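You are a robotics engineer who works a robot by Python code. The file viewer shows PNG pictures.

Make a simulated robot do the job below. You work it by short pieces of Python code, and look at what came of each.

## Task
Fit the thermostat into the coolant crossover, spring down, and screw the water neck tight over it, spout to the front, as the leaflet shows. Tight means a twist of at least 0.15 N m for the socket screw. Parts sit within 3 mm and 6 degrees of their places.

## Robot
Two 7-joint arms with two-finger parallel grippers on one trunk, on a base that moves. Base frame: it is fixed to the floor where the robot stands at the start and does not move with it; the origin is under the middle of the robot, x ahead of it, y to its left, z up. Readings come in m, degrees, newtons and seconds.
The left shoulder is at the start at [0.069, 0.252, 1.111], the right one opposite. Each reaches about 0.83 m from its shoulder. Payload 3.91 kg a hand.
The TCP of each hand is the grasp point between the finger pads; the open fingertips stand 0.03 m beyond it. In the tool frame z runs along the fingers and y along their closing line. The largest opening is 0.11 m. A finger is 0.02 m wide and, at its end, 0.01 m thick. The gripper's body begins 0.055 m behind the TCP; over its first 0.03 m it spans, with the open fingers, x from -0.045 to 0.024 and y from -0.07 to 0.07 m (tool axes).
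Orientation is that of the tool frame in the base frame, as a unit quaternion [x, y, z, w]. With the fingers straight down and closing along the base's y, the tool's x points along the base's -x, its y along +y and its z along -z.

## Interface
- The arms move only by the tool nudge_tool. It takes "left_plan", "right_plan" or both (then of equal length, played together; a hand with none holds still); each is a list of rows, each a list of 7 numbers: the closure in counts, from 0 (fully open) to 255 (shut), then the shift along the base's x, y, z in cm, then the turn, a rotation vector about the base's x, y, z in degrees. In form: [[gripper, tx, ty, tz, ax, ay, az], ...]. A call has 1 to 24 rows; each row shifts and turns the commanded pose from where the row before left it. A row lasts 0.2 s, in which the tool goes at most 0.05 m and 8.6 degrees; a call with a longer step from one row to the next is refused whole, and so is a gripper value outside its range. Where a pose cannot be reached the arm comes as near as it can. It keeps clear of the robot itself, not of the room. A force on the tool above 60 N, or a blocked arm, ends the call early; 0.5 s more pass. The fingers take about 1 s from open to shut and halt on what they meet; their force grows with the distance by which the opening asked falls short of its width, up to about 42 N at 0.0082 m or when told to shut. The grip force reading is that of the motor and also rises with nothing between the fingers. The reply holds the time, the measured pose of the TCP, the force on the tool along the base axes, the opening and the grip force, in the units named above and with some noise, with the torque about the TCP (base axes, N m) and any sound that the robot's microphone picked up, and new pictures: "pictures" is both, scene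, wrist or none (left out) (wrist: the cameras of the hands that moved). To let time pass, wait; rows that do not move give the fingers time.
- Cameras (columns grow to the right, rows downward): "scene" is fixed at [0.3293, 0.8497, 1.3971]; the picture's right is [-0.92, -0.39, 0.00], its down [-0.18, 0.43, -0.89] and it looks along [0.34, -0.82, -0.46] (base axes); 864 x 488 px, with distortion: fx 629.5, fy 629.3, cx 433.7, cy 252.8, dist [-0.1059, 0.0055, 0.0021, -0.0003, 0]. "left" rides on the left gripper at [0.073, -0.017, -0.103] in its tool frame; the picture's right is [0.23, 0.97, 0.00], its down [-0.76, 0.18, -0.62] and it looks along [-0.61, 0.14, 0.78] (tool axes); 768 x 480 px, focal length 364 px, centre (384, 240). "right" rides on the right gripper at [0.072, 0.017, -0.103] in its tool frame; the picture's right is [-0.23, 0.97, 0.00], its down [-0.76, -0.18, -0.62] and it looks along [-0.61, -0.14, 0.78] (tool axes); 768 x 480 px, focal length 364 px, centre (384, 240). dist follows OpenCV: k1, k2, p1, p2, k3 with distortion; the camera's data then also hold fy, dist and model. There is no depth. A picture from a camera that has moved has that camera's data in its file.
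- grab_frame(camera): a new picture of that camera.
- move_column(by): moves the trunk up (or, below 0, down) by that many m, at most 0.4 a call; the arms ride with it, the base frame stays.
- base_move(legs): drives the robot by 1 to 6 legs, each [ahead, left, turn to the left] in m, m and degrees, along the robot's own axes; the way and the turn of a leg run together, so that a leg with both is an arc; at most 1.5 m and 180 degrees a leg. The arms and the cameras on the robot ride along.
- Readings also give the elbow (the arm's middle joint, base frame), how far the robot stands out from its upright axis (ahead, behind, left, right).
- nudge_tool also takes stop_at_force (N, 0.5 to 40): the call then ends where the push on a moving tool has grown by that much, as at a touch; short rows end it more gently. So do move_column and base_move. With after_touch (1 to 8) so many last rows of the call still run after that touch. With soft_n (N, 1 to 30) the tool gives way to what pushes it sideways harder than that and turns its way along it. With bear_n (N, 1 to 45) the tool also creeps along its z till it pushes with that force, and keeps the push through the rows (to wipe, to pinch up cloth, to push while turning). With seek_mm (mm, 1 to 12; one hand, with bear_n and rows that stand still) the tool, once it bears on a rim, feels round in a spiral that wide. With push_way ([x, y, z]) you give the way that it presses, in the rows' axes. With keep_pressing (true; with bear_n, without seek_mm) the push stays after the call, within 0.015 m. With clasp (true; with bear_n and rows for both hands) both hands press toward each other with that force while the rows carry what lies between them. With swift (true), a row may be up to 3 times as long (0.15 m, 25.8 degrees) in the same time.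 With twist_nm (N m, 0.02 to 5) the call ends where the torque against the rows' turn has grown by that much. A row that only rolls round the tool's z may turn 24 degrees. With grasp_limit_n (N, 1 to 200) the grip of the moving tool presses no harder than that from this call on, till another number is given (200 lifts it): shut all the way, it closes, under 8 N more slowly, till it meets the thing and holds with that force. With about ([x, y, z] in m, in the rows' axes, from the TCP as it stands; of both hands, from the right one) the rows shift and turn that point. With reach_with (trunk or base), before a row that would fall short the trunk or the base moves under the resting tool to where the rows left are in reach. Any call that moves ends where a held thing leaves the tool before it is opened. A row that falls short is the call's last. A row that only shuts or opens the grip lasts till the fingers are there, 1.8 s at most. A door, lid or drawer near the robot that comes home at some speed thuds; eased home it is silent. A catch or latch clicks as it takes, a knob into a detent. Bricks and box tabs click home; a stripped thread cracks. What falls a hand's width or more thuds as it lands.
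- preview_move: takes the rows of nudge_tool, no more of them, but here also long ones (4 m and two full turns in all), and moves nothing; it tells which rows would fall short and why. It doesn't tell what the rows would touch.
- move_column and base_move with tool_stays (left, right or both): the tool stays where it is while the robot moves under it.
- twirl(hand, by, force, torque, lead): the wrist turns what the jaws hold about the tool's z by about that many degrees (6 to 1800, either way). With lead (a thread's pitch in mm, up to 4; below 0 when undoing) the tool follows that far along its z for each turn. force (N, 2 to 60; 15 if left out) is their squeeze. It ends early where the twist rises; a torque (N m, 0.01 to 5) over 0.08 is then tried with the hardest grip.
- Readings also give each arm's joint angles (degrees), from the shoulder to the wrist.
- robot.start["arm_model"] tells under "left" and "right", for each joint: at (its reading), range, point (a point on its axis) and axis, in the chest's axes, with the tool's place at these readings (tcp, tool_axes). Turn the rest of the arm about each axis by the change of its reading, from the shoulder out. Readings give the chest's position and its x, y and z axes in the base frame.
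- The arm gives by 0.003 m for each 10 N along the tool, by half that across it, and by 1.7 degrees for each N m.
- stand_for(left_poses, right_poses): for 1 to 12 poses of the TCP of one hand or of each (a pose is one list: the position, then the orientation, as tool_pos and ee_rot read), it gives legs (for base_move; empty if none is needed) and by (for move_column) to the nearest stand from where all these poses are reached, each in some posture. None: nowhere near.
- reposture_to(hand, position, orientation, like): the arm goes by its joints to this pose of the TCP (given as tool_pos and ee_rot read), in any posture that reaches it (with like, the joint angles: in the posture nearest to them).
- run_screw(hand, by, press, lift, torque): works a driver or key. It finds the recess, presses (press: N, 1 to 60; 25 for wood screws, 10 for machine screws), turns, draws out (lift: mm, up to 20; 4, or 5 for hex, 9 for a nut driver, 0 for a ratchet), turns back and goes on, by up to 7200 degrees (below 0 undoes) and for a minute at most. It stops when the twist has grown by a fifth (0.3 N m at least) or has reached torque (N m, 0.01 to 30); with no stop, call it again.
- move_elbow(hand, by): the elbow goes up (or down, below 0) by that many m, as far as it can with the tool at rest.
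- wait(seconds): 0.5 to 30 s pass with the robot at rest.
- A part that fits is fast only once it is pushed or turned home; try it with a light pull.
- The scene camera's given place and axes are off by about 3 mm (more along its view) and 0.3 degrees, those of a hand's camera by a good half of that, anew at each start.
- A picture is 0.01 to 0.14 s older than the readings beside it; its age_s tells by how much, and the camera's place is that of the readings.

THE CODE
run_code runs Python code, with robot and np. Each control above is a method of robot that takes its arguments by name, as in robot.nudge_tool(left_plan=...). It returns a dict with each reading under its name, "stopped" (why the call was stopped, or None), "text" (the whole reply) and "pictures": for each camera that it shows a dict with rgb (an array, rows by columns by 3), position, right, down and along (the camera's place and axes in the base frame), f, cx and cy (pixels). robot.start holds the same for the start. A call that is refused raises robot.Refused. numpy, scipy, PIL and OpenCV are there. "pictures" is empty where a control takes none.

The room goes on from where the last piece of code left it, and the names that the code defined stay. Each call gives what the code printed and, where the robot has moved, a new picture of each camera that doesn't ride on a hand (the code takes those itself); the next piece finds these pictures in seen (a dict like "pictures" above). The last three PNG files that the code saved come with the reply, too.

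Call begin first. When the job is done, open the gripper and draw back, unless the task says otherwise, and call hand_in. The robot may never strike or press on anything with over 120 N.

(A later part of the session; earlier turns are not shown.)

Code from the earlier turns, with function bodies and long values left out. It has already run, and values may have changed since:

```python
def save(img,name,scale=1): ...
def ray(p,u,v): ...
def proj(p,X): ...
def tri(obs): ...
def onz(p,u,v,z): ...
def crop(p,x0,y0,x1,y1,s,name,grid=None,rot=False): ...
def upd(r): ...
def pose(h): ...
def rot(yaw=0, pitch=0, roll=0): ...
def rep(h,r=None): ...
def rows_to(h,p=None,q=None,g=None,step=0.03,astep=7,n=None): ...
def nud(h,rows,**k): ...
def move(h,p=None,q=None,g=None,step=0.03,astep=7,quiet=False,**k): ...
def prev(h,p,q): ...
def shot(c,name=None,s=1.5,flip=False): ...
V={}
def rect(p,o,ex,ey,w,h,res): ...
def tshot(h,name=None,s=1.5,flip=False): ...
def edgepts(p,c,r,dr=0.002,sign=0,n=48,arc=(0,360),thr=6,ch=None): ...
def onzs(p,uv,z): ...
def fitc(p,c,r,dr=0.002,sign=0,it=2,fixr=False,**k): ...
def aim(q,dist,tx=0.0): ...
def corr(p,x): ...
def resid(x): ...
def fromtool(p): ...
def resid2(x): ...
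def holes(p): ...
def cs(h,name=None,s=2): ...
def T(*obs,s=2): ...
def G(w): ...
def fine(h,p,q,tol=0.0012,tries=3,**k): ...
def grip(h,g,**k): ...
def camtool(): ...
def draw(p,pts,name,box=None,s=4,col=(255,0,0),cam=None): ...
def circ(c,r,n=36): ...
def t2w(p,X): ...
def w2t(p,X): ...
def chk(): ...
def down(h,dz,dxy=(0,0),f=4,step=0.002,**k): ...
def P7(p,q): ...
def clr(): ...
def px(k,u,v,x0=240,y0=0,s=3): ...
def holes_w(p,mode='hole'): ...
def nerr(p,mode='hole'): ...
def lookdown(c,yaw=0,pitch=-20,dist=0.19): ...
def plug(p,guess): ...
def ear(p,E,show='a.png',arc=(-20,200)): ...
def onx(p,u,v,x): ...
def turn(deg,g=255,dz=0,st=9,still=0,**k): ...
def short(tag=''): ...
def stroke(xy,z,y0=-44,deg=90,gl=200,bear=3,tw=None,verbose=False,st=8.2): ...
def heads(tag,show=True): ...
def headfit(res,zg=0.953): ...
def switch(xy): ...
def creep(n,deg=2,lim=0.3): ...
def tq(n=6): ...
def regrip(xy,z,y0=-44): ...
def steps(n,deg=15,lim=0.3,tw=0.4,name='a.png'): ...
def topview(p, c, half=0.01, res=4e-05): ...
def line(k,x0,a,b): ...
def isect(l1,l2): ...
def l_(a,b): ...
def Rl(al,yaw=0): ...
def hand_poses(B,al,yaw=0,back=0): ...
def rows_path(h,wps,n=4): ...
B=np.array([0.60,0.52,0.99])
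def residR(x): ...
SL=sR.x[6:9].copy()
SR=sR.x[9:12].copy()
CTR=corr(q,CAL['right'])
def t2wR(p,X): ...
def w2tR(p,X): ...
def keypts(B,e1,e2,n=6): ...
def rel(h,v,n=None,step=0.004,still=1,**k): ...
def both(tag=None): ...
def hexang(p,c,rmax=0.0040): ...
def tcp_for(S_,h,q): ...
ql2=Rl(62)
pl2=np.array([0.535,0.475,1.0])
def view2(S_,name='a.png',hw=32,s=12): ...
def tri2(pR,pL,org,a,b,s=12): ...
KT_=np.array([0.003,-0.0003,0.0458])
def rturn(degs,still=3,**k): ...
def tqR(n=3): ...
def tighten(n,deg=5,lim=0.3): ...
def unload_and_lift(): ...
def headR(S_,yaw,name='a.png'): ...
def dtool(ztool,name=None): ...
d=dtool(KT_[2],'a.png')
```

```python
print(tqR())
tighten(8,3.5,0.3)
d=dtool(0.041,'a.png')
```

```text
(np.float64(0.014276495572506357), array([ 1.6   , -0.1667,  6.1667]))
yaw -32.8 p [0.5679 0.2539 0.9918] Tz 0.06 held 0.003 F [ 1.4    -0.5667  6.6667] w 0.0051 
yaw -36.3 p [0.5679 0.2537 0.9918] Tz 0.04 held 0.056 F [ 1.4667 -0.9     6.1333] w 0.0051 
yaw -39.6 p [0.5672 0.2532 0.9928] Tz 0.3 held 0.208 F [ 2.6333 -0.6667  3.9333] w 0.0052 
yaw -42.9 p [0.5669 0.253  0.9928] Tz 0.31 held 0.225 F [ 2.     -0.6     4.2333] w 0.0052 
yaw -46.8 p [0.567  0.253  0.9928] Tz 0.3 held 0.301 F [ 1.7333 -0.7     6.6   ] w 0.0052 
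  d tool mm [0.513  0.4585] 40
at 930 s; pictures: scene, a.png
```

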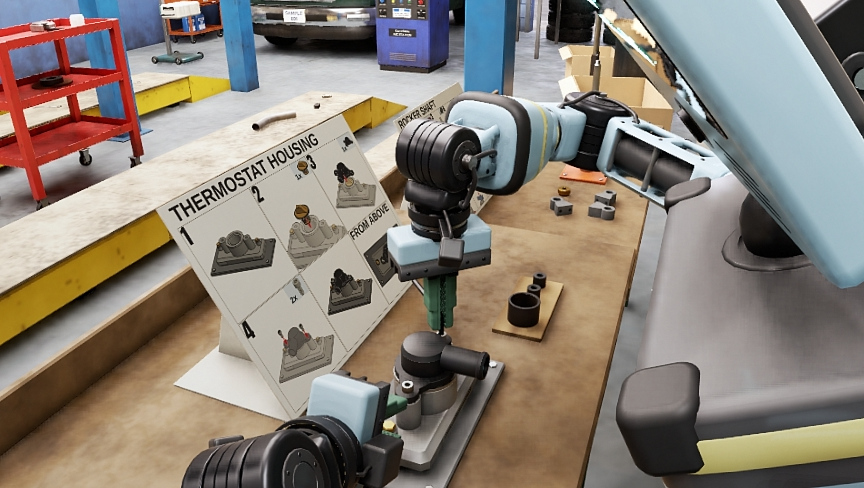

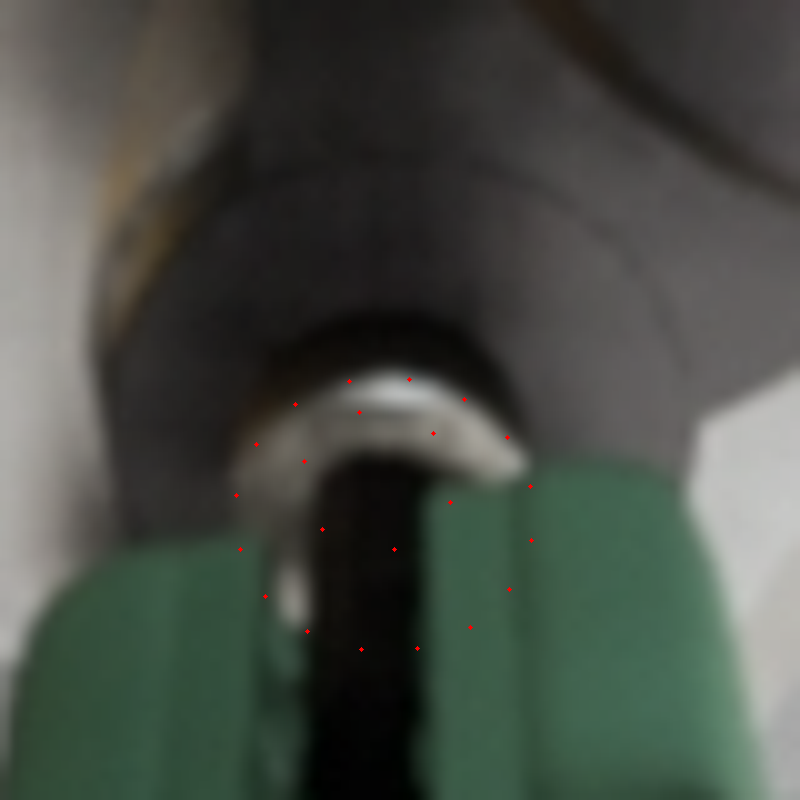

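```python
tighten(4,3.5,0.37)
r=unload_and_lift()
d=headR(SR,-50)
```

```text
yaw -50.2 p [0.5667 0.2528 0.9928] Tz 0.4 held 0.34 F [ 2.4    -0.3333  6.7333] w 0.0052 
yaw -53.5 p [0.5661 0.2518 0.9935] Tz 0.35 held 0.34 F [ 2.8667 -0.8667  6.7   ] w 0.0052 
yaw -57.2 p [0.5659 0.2516 0.9935] Tz 0.4 held 0.364 F [ 2.6    -0.6667  4.5   ] w 0.0053 
yaw -60.7 p [0.5658 0.2513 0.9935] Tz 0.33 held 0.309 F [1.7667 0.3333 4.6   ] w 0.0053 
twist 0.285 [ 2.35 -0.35  4.8 ]
right t 943.0 pos [0.5657 0.2516 0.9935] ypr [-59.3   0.   -0.5] F [3.3, -3.5, 3.8] T [-0.04, 0.02, 0.07] w 0.0054 g 41.9 J [123.9, 43.8, -84.6, 116.5, -82.0, 96.8, -47.8] stop None
    ["right joints allow a turn about the tool's z of: [220.0, -120.0]"]
twist 0.097 [ 2.9  -2.4   4.55]
right t 944.5 pos [0.5659 0.2513 0.9935] ypr [-58.2  -0.5  -0.4] F [2.7, -1.1, 5.9] T [-0.01, -0.06, -0.03] w 0.0053 g 42.0 J [123.7, 44.0, -84.4, 116.2, -81.8, 96.7, -49.3] stop None
    ["right joints allow a turn about the tool's z of: [220.0, -120.0]"]
twist 0.002 [ 1.6  -0.95  4.5 ]
right t 947.8 pos [0.5666 0.2515 0.9995] ypr [-58.2  -0.5  -0.8] F [0.5, -0.7, 0.3] T [0.01, -0.01, -0.02] w 0.0053 g 42.0 J [124.3, 43.9, -83.7, 115.9, -80.7, 97.6, -49.3] stop None
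    ["right joints allow a turn about the tool's z of: [220.0, -120.0]"]
head [0.5631 0.2571 0.9513] 45 tip [0.5616 0.2558 0.9539] d mm [ 1.5898  1.3237 -2.5906]
at 948 s; pictures: scene, a.png
```

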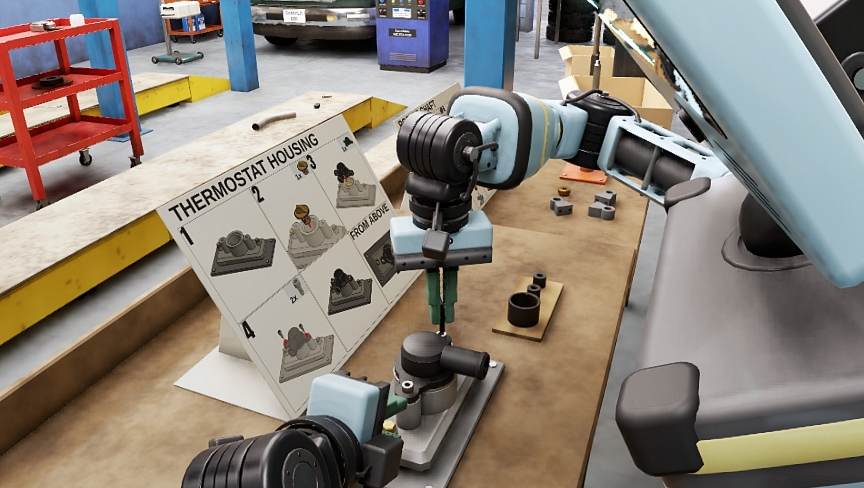

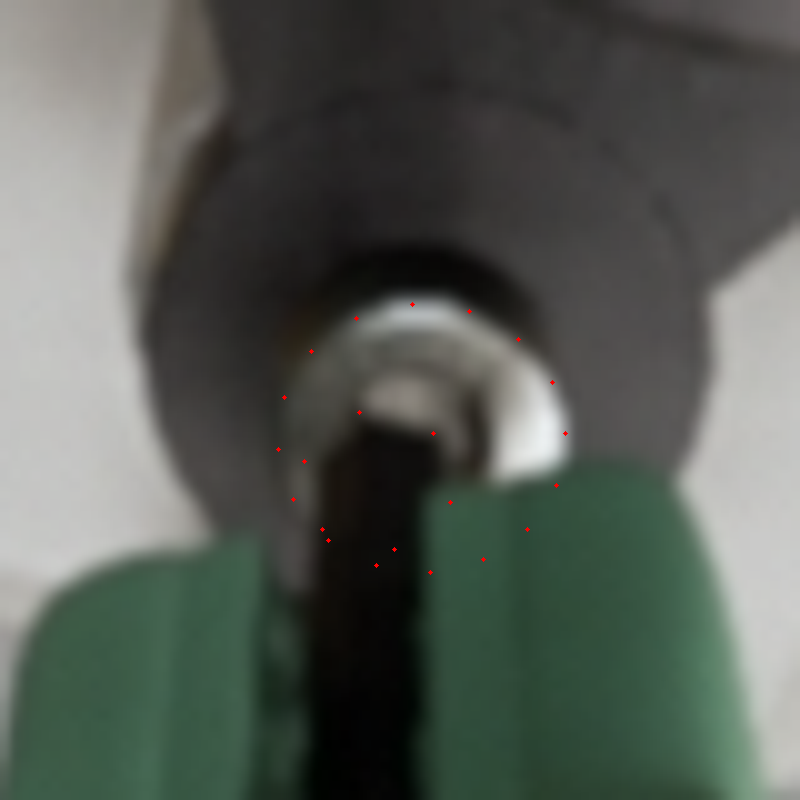

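```python
p0,_=pose('right'); move('right',p0+[0,0,0.045],None,step=0.008,quiet=True)
move('right',[0.58,0.33,1.05],rot(0),step=0.015,astep=5)
pR=cs('right'); pL=cs('left'); sc=shot('scene')
model=keypts(np.array([0.0035,0,0.0135]),np.array([-1,0,0]),np.array([0,0,1]))
save(np.hstack([draw(V['kr0'],None,None,(330,130,440,290),5),draw(pR,None,None,(330,130,440,290),5)]),'a.png')
W=t2wR(pR,model); u,v=proj(pL,W[2])[0].astype(int); print(u,v)
draw(pL,W,'b.png',(max(0,u-150),0,min(768,u+150),200),4)
```

```text
right t 952.7 pos [0.5808 0.3317 1.0484] ypr [-0.1 -0.1 -0. ] F [0.9, 0.3, -0.2] T [-0.03, -0.01, 0.0] w 0.0053 g 42.3 J [127.8, 29.0, -81.0, 105.7, -78.0, 100.7, -101.9] stop None
    ["right joints allow a turn about the tool's z of: [290.0, -70.0]"]
595 40
at 954 s; pictures: scene, a.png, b.png
```

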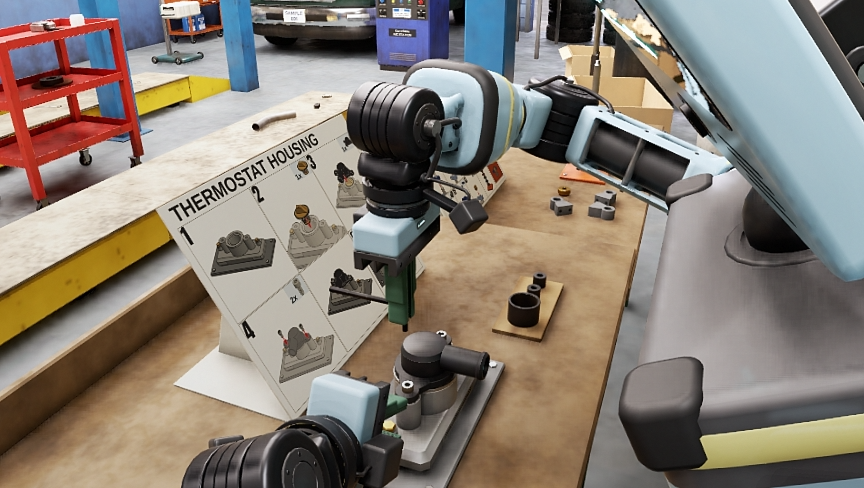

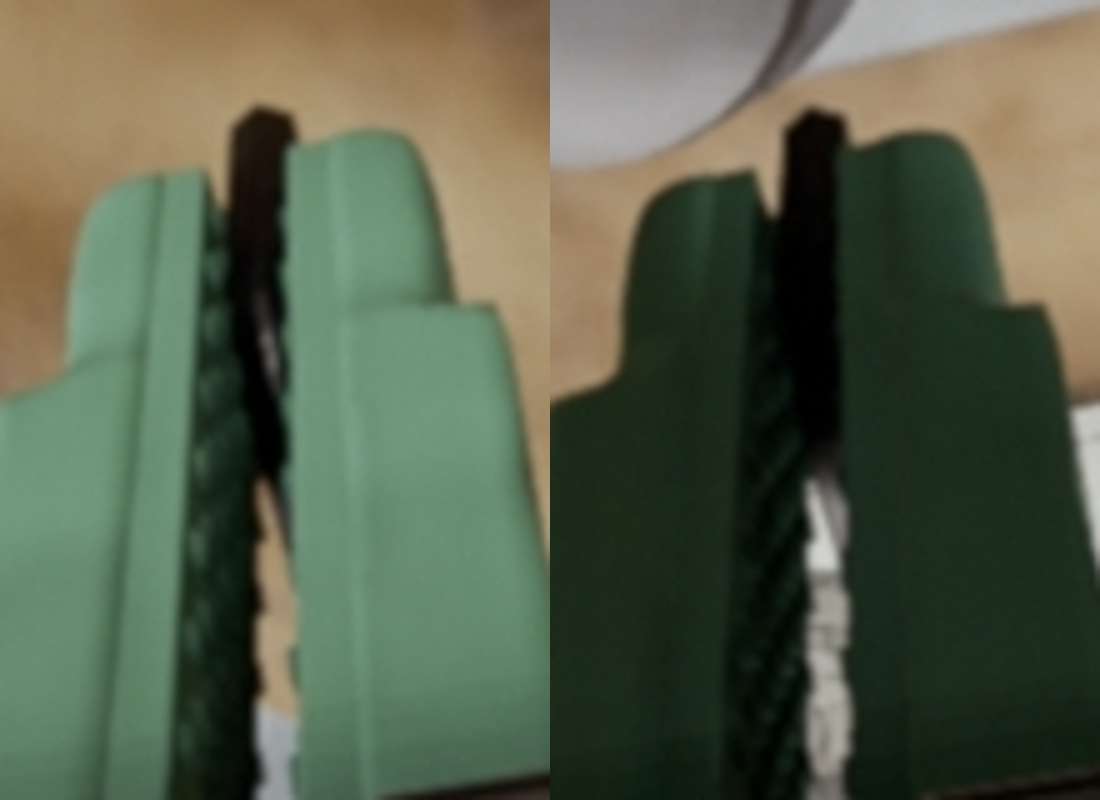

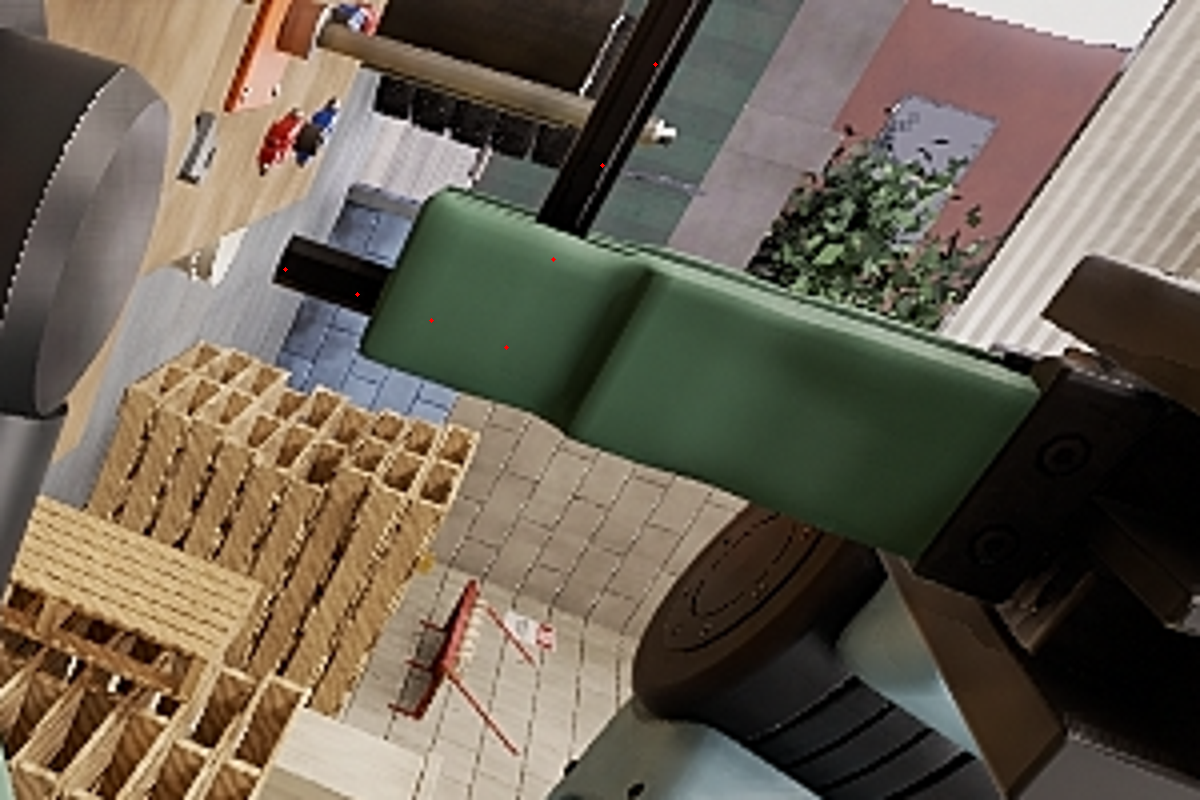

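```python
move('right',[0.52,0.10,1.08],rot(0),step=0.02,quiet=True)
move('left',[0.53,0.47,1.06],rot(-179,0,25),step=0.015,quiet=True)
views=[]
for c in(SL,SR):
    tp,q=lookdown([c[0]+0.012,c[1],0.951],-179,-12,0.185); prev('left',tp,q)
    move('left',tp+[0,0,0.02],q,step=0.015,quiet=True); move('left',tp,q,step=0.008)
    views.append(cs('left'))
ims=[]
for p,c,nm in zip(views,(SL,SR),'LR'):
    f=fitc(p,c,0.0064,0.003,0,fixr=True); f=fitc(p,f[0],0.0064,0.001,0,fixr=True); print(nm,f[0],hexang(p,f[0])); ims.append(topview(p,f[0],0.009,0.000025))
save(np.hstack(ims),'a.png')
```

```text
every row is in reach
left t 961.7 pos [0.5233 0.342  1.0161] ypr [-178.7  -11.7   -0.1] F [0.4, 0.0, 0.2] T [0.01, 0.01, 0.01] w 0.0248 g 0.1 J [141.6, -0.8, -94.2, 100.2, 100.0, -84.2, -78.3] stop None
    ["left joints allow a turn about the tool's z of: [90.0, -260.0]"]
left hand would fall short: row 5, 6 (row 5: the arm would meet the robot's body; short by 0.017 m and 0.0 degrees; no clear posture reaches the last pose from here; it does with the base -0.071 m ahead and -0.071 to the left; it does with the tool turned by [-15.0, 0.0, -3.0] degrees about the base axes; with reach_with the robot looks for a place from which the rows are in reach)
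left t 965.0 pos [0.5241 0.2787 1.0301] ypr [-178.8  -12.5    0.2] F [-0.5, -0.7, 0.0] T [0.0, -0.02, 0.02] w 0.0248 g 0.0 J [130.6, -12.3, -81.7, 86.0, 88.4, -98.5, -80.3] stop None
    ["left hand out of reach, approached as far as the arm can: row 1 (row 1: the arm would meet the robot's body; short by 0.007 m and 0.0 degrees)", "left joints allow a turn about the tool's z of: [90.0, -250.0]"]
L [0.5641 0.3595 0.9513] (np.float64(-5.820485349325551), np.float64(0.12480166598073476))
R [0.5656 0.2546 0.9513] (np.float64(7.283248047368744), np.float64(0.2152950918724715))
at 965 s; pictures: scene, a.png
```

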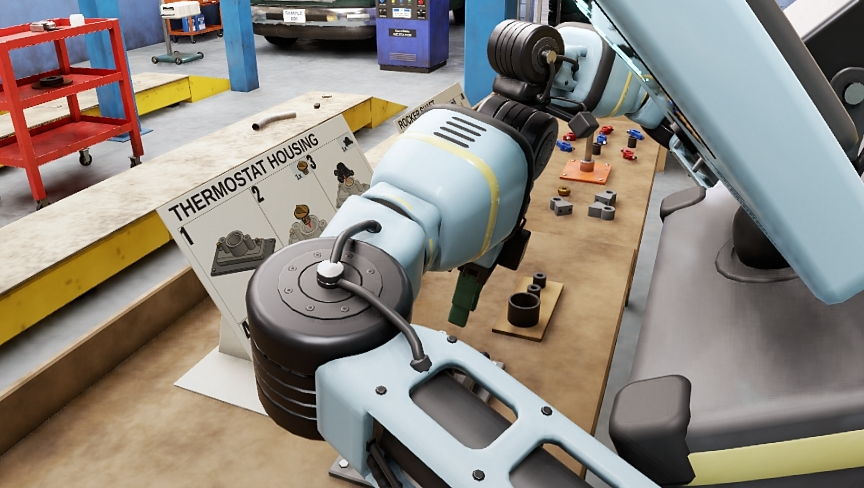

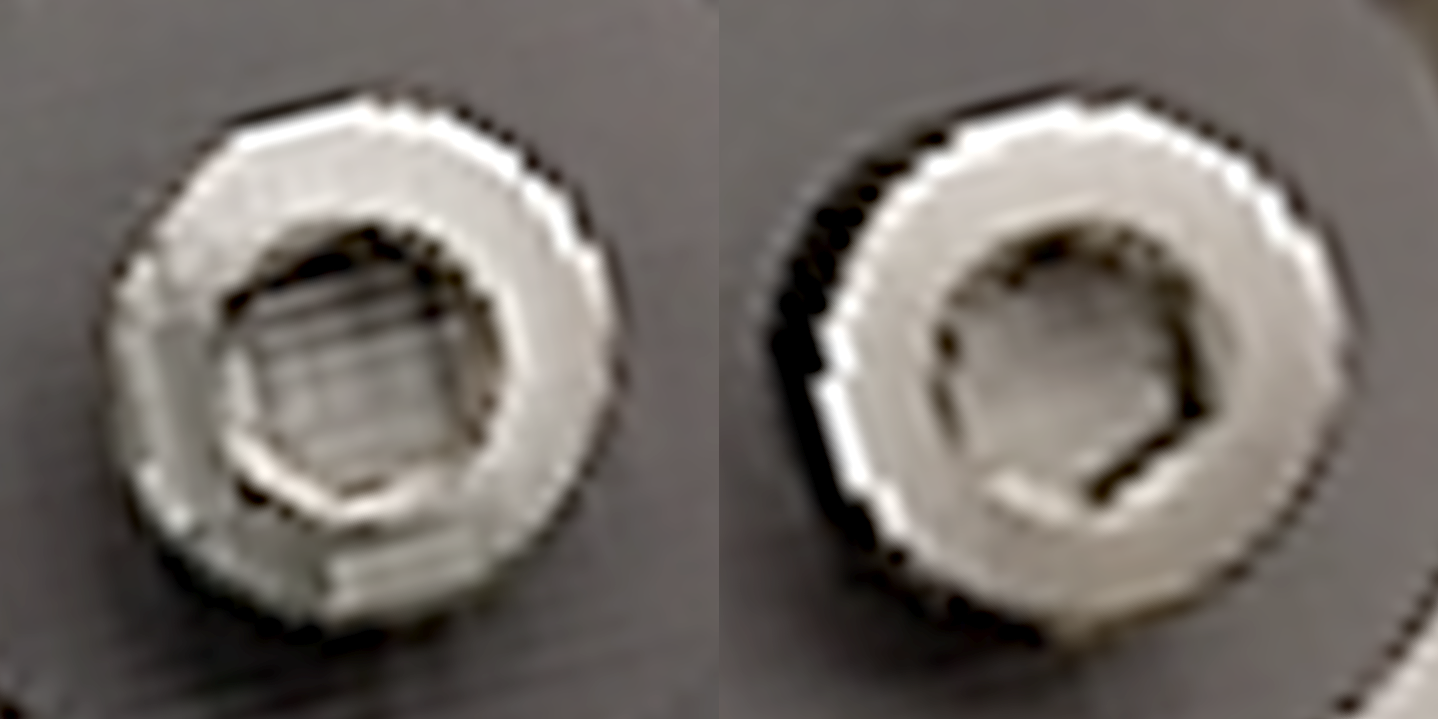

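```python
move('left',[0.53,0.45,1.08],rot(-179,0,20),step=0.015,quiet=True)
move('left',pl2+[0,0.03,0.02],ql2,step=0.015,quiet=True); move('left',pl2,ql2,step=0.01)
KT_=np.array([0.0033,-0.0002,0.0458])
qk=rot(-7.5)
move('right',tcp_for(SL,0.075,qk),qk,step=0.02,quiet=True)
move('right',tcp_for(SL+[0.001,-0.001,0],0.025,qk),qk,step=0.008,quiet=True)
fine('right',tcp_for(SL+[0.001,-0.001,0],0.014,qk),qk)
d=headR(SL,-7.5,None)
down('right',0.009,d[:2],f=3,step=0.0015); d=headR(SL,-7.5,None)
down('right',0.012,d[:2]*0.8,f=2.5,step=0.001); d=dtool(KT_[2],'a.png')
```

```text
left t 971.0 pos [0.5367 0.4719 0.9968] ypr [179.9   0.1  62. ] F [-0.3, -0.3, 0.4] T [-0.02, 0.0, 0.02] w 0.0248 g 0.0 J [82.3, 44.5, -51.8, 126.2, 96.1, -54.1, -112.3] stop None
    ["left joints allow a turn about the tool's z of: [60.0, -290.0]"]
right t 977.0 pos [0.5661 0.3601 1.0113] ypr [-7.8  0.2 -0.1] F [-0.7, 0.3, 0.0] T [0.03, 0.03, 0.03] w 0.0053 g 42.3 J [131.1, 26.0, -88.1, 108.5, -77.5, 93.5, -89.6] stop None
    ["right joints allow a turn about the tool's z of: [280.0, -80.0]"]
head [0.5636 0.3614 0.9513] 48 tip [0.5625 0.3621 0.9661] d mm [  1.0341  -0.6855 -14.7679]
right t 979.5 pos [0.5678 0.3589 1.0023] ypr [-7.8  0.2 -0.1] F [-0.1, -0.1, -0.2] T [0.0, 0.03, 0.01] w 0.0053 g 42.0 J [131.4, 26.1, -89.5, 108.4, -77.7, 92.2, -90.0] stop None
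    ["right joints allow a turn about the tool's z of: [280.0, -80.0]"]
head [0.5625 0.3604 0.9513] 48 tip [0.5641 0.3608 0.9573] d mm [-1.6138 -0.3883 -6.0094]
right t 982.0 pos [0.5652 0.3579 0.9972] ypr [-7.8  0.1  0.1] F [-0.3, 0.8, -0.4] T [0.05, -0.03, -0.01] w 0.0053 g 41.5 J [130.8, 26.6, -89.7, 109.4, -78.4, 91.6, -89.6] stop stopped in row 8 (right hand): the force on the tool changed by as much as was asked; the commanded pose now lies on the row's line, as far along as the tool got
    ["right joints allow a turn about the tool's z of: [280.0, -80.0]", "stopped in row 8 (right hand): the force on the tool changed by as much as was asked; the commanded pose now lies on the row's line, as far along as the tool got"]
  d tool mm [-0.5078  1.0533] 45
at 982 s; pictures: scene, a.png
```

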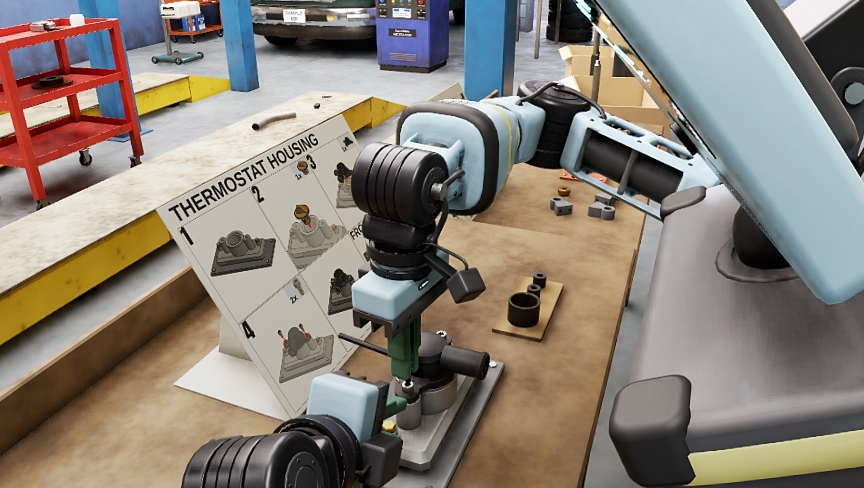

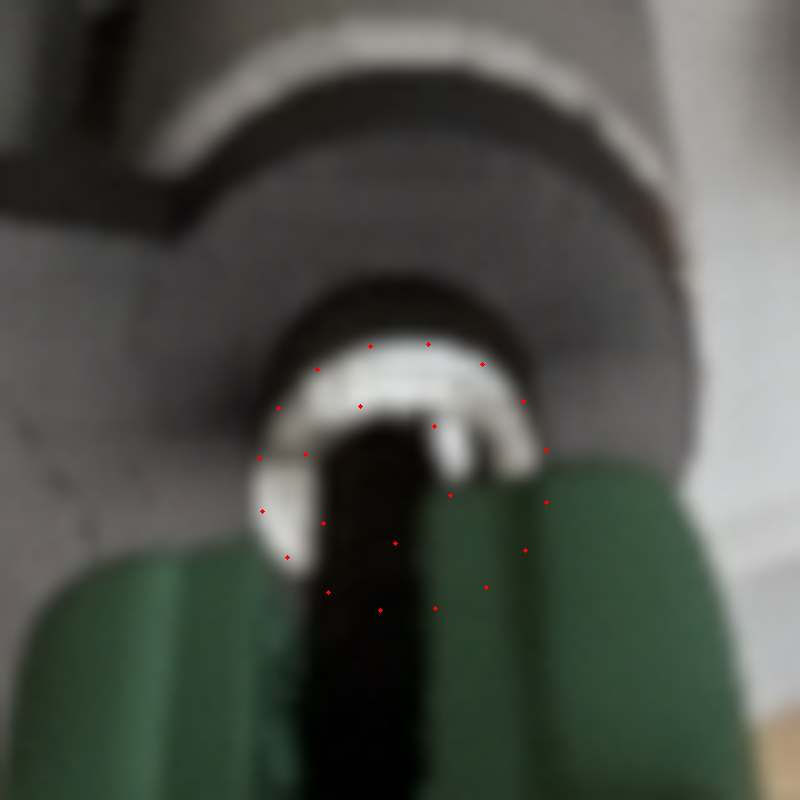

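```python
nud('right',[[255,d[0]*80,d[1]*80,0.03,0,0,0],[255,0,0,0,0,0,0]]); d=dtool(KT_[2])
r=nud('right',[[255,0,0,0,0,0,0]]*5,bear_n=6,seek_mm=2); rep('right')
if pose('right')[0][2]<0.9942:
    print(tqR()); tighten(5,2.5,0.36)
pR,pL,org=view2(SL)
```

```text
d tool mm [0.5897 0.7368] 48
right t 1000.1 pos [0.5658 0.3569 0.9923] ypr [-8.7  0.4  0.5] F [2.5, 4.5, 3.8] T [0.18, -0.09, 0.02] w 0.0053 g 42.9 J [128.2, 26.9, -87.5, 110.0, -80.5, 92.8, -88.3] stop None
    ["right joints allow a turn about the tool's z of: [280.0, -80.0]", 'the right tool went since the first touch: [-0.0002, -0.0003, 0.0]']
(np.float64(0.014306577412262277), array([2.4667, 4.4667, 4.0333]))
yaw -10.0 p [0.5658 0.3569 0.9923] Tz 0.02 held 0.055 F [2.7333 4.7333 3.9333] w 0.0053 
yaw -12.2 p [0.566  0.3568 0.9923] Tz 0.32 held 0.3 F [3.1667 6.7    4.0333] w 0.0054 
yaw -14.4 p [0.5659 0.3569 0.9922] Tz 0.44 held 0.446 F [3.0333 7.1667 6.3667] w 0.0052
at 1011 s; pictures: scene, a.png
```

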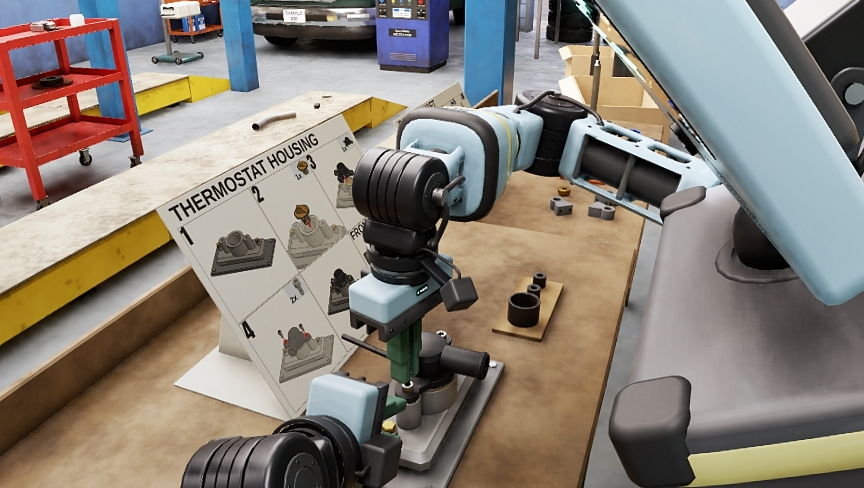

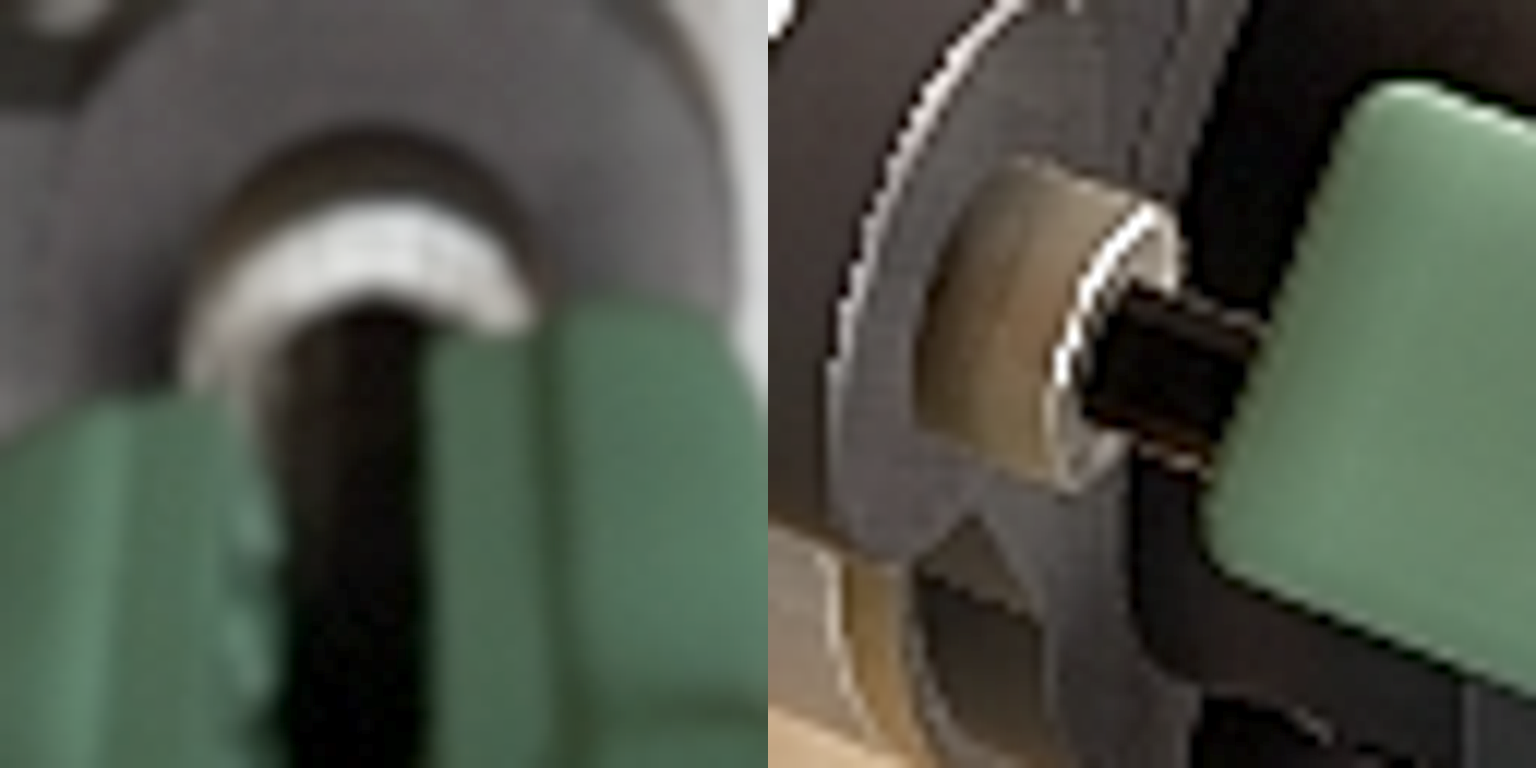

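```python
r=unload_and_lift()
p0,_=pose('right'); move('right',p0+[0,0,0.045],None,step=0.008,quiet=True)
qk=rot(5)
move('right',tcp_for(SR,0.047,qk),qk,step=0.015,astep=5,quiet=True)
move('right',tcp_for(SR+[0.001,-0.001,0],0.025,qk),qk,step=0.006,quiet=True)
fine('right',tcp_for(SR+[0.001,-0.001,0],0.014,qk),qk)
d=headR(SR,5,None)
down('right',0.009,d[:2]*0.8,f=3,step=0.0015); d=headR(SR,5,None)
down('right',0.012,d[:2]*0.6,f=2.5,step=0.001); d=dtool(KT_[2])
if pose('right')[0][2]>0.9942:
    r=nud('right',[[255,0,0,0,0,0,0]]*5,bear_n=6,seek_mm=2); rep('right')
d=dtool(0.041,'a.png')
```

```text
twist 0.398 [3.5  7.05 5.9 ]
right t 1012.6 pos [0.5658 0.3566 0.9922] ypr [-12.7   0.5   0.5] F [4.1, 7.6, 5.8] T [0.15, 0.0, 0.16] w 0.0053 g 42.1 J [128.2, 27.0, -87.5, 110.1, -80.6, 92.9, -84.0] stop None
    ["right joints allow a turn about the tool's z of: [260.0, -90.0]"]
twist 0.23 [4.05 7.55 4.7 ]
right t 1014.3 pos [0.5657 0.3565 0.9923] ypr [-11.3   0.6   0.8] F [5.2, 5.0, 2.4] T [0.17, -0.14, -0.02] w 0.0052 g 42.0 J [128.1, 27.0, -87.4, 110.3, -80.9, 92.9, -85.5] stop None
    ["right joints allow a turn about the tool's z of: [280.0, -80.0]"]
twist 0.037 [3.85 5.3  3.2 ]
right t 1017.5 pos [0.5658 0.3545 0.9997] ypr [-11.1   0.2   0. ] F [0.2, 0.1, -0.4] T [0.01, 0.04, 0.02] w 0.0052 g 41.9 J [128.8, 27.0, -86.8, 110.0, -79.6, 94.1, -85.6] stop None
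    ["right joints allow a turn about the tool's z of: [280.0, -80.0]"]
right t 1023.4 pos [0.5681 0.2554 1.0113] ypr [5.  0.2 0.1] F [-0.1, -0.1, 0.0] T [0.02, -0.03, 0.01] w 0.0052 g 42.1 J [128.8, 43.3, -84.0, 115.7, -78.5, 97.9, -111.9] stop None
    ["right joints allow a turn about the tool's z of: [290.0, -60.0]"]
head [0.5641 0.257  0.9513] 48 tip [0.5632 0.2572 0.9653] d mm [  0.8249  -0.1756 -13.9735]
right t 1025.4 pos [0.5672 0.2554 1.0027] ypr [5.  0.2 0.2] F [0.8, 0.0, -0.5] T [0.0, -0.04, 0.03] w 0.0052 g 42.0 J [127.8, 43.4, -84.4, 116.1, -79.5, 97.2, -111.9] stop None
    ["right joints allow a turn about the tool's z of: [300.0, -60.0]"]
head [0.5652 0.2562 0.9513] 46 tip [0.5643 0.2562 0.9575] d mm [ 0.8561  0.0098 -6.2682]
right t 1028.0 pos [0.5676 0.2535 0.9965] ypr [5.  0.2 0.2] F [-0.3, 0.2, -0.9] T [0.02, 0.0, 0.0] w 0.0052 g 42.1 J [127.2, 43.6, -84.6, 116.2, -80.2, 96.8, -112.1] stop stopped in row 8 (right hand): the force on the tool changed by as much as was asked; the commanded pose now lies on the row's line, as far along as the tool got
    ["right joints allow a turn about the tool's z of: [300.0, -60.0]", "stopped in row 8 (right hand): the force on the tool changed by as much as was asked; the commanded pose now lies on the row's line, as far along as the tool got"]
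  d tool mm [0.3435 0.8701] 48
right t 1033.6 pos [0.5667 0.2557 0.9926] ypr [ 4.8  0.9 -0.8] F [-0.2, 0.0, 0.1] T [-0.01, 0.02, 0.0] w 0.0052 g 42.0 J [126.6, 43.2, -84.7, 117.0, -81.8, 97.2, -110.8] stop stopped in row 5 (right hand): it sank and bears again, or is held from two sides; the commanded pose is now the measured one
    ["right joints allow a turn about the tool's z of: [280.0, -60.0]", 'the right tool went since the first touch: [-0.0007, 0.0007, 0.0002]', 'stopped in row 5 (right hand): it sank and bears again, or is held from two sides; the commanded pose is now the measured one']
  d tool mm [0.1538 0.0714] 40
at 1034 s; pictures: scene, a.png
```

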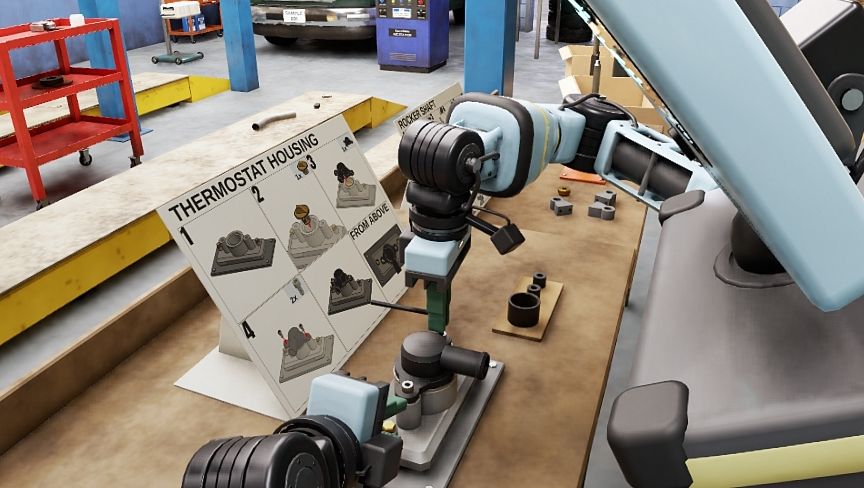

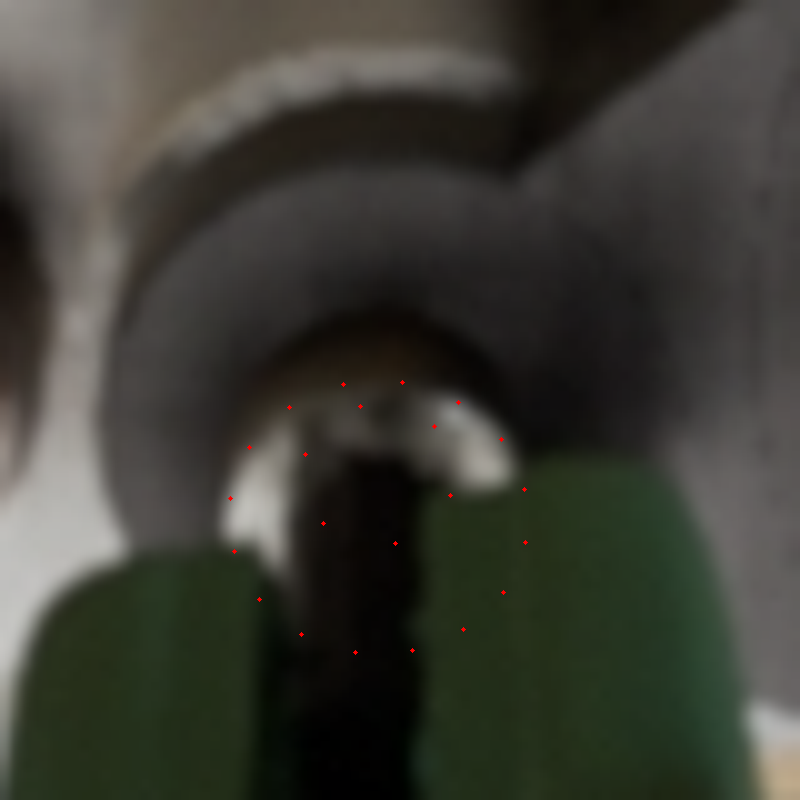

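```python
print(tqR()); tighten(10,3,0.42)
d=dtool(0.041,'a.png')
```

```text
(np.float64(-0.007372651687977879), array([-0.1333, -0.3333,  0.1   ]))
yaw 2.1 p [0.5679 0.2545 0.9923] Tz 0.11 held 0.127 F [ 0.1667 -1.2333  4.0333] w 0.0052 
yaw -0.7 p [0.568  0.2545 0.9923] Tz 0.34 held 0.269 F [ 0.6333 -2.7667  4.7   ] w 0.0053 
yaw -3.3 p [0.568  0.2544 0.9923] Tz 0.48 held 0.373 F [ 1.7333 -2.2667  4.8667] w 0.0051 
yaw -6.3 p [0.5681 0.2542 0.9923] Tz 0.42 held 0.403 F [ 1.6    -2.4     4.4667] w 0.0051 
yaw -9.4 p [0.5681 0.2541 0.9923] Tz 0.49 held 0.396 F [ 1.9667 -2.5667  4.4667] w 0.0051 
yaw -11.9 p [0.5687 0.2543 0.9929] Tz 0.49 held 0.42 F [ 1.2667 -2.3667  4.9333] w 0.0052 
yaw -15.2 p [0.5688 0.2542 0.9929] Tz 0.57 held 0.439 F [ 1.5    -2.7333  4.5667] w 0.0052 
  d tool mm [0.0543 0.3187] 34
at 1056 s; pictures: scene, a.png
```

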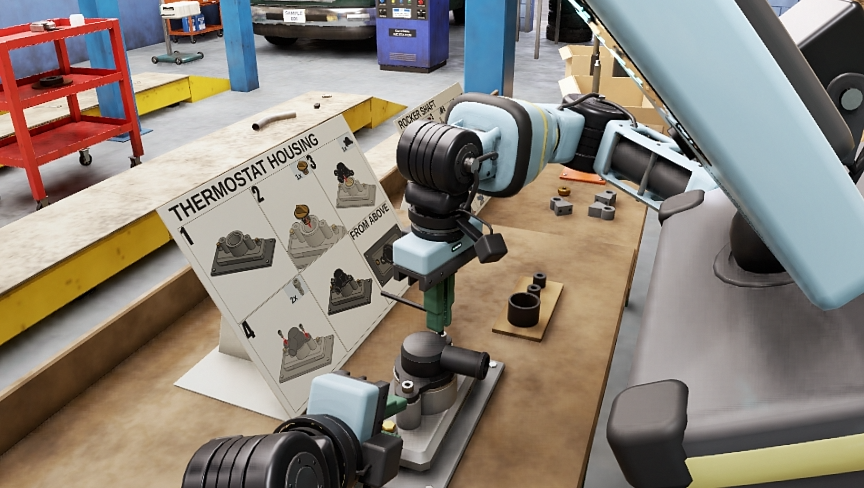

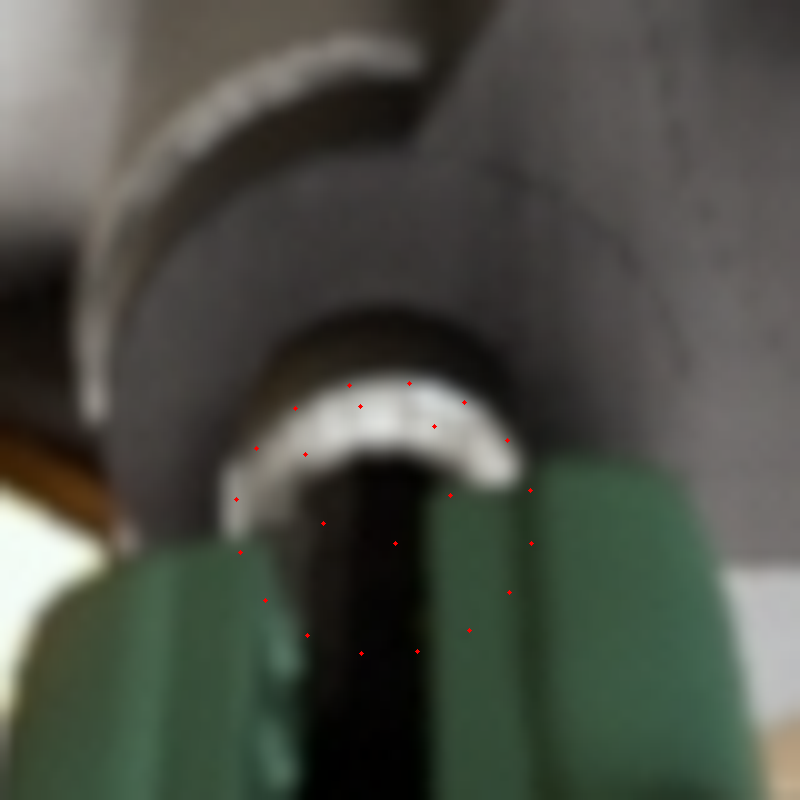

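```python
r=unload_and_lift()
p0,_=pose('right'); move('right',p0+[0,0,0.06],None,step=0.008,quiet=True)
pl,ql,pr,qr=hand_poses(B,50,0)
plb=pl-ql.apply([0,0,0.07])
move('left',plb+[0,0.02,0.02],ql,g=G(0.025),step=0.015,quiet=True)
r=move('right',[0.57,0.34,1.07],rot(-95),astep=7,quiet=True)
if not r['stopped']: r=move('right',[0.585,0.42,1.06],rot(-170),astep=7,quiet=True)
if not r['stopped']: r=move('right',pr,qr,step=0.012,astep=5,quiet=True); fine('right',pr,qr)
plb=pl-ql.apply([0,0,0.04]); fine('left',plb,ql)
pL=cs('left'); pR=cs('right')
save(np.hstack([draw(V['kl0'],None,None,(280,0,520,240),4),draw(pL,None,None,(280,0,520,240),4)]),'a.png')
draw(pR,None,'b.png',(230,100,530,300),4)
```

```text
twist 0.428 [ 1.9  -2.45  4.5 ]
right t 1057.4 pos [0.5686 0.2542 0.993 ] ypr [-13.8   0.9  -0.7] F [0.9, -3.2, 4.5] T [-0.09, -0.02, 0.2] w 0.0051 g 41.9 J [126.5, 43.1, -84.7, 116.8, -81.7, 97.5, -92.4] stop None
    ["right joints allow a turn about the tool's z of: [280.0, -80.0]"]
twist 0.178 [ 1.35 -2.65  4.5 ]
right t 1059.1 pos [0.5685 0.2543 0.993 ] ypr [-12.1   1.   -0.8] F [0.9, -3.0, 4.9] T [-0.06, 0.04, 0.02] w 0.0055 g 42.0 J [126.4, 43.1, -84.5, 116.8, -81.8, 97.6, -93.9] stop None
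    ["right joints allow a turn about the tool's z of: [270.0, -70.0]"]
twist 0.047 [ 1.2  -2.9   4.75]
right t 1062.3 pos [0.5687 0.2557 1.0004] ypr [-12.2   1.   -0.8] F [0.0, -0.4, -0.2] T [0.03, 0.02, -0.02] w 0.0054 g 42.5 J [127.1, 42.8, -83.9, 116.3, -80.8, 98.2, -94.0] stop None
    ["right joints allow a turn about the tool's z of: [270.0, -80.0]"]
right t 1074.8 pos [0.5942 0.5131 0.999 ] ypr [-179.9   -0.1  -40.2] F [-0.8, -0.1, 0.6] T [-0.02, 0.04, 0.05] w 0.0054 g 41.6 J [126.8, 20.0, -93.8, 101.1, -74.5, 48.0, 76.7] stop None
    ["right joints allow a turn about the tool's z of: [180.0, -250.0]"]
left t 1077.2 pos [0.5541 0.5748 1.0328] ypr [-179.8   -0.3   49.9] F [0.2, -0.2, 0.3] T [-0.03, 0.01, -0.04] w 0.0248 g 0.1 J [89.0, 55.9, -44.9, 122.7, 109.8, -70.7, -118.9] stop None
    ["left joints allow a turn about the tool's z of: [50.0, -300.0]"]
at 1078 s; pictures: scene, a.png, b.png
```

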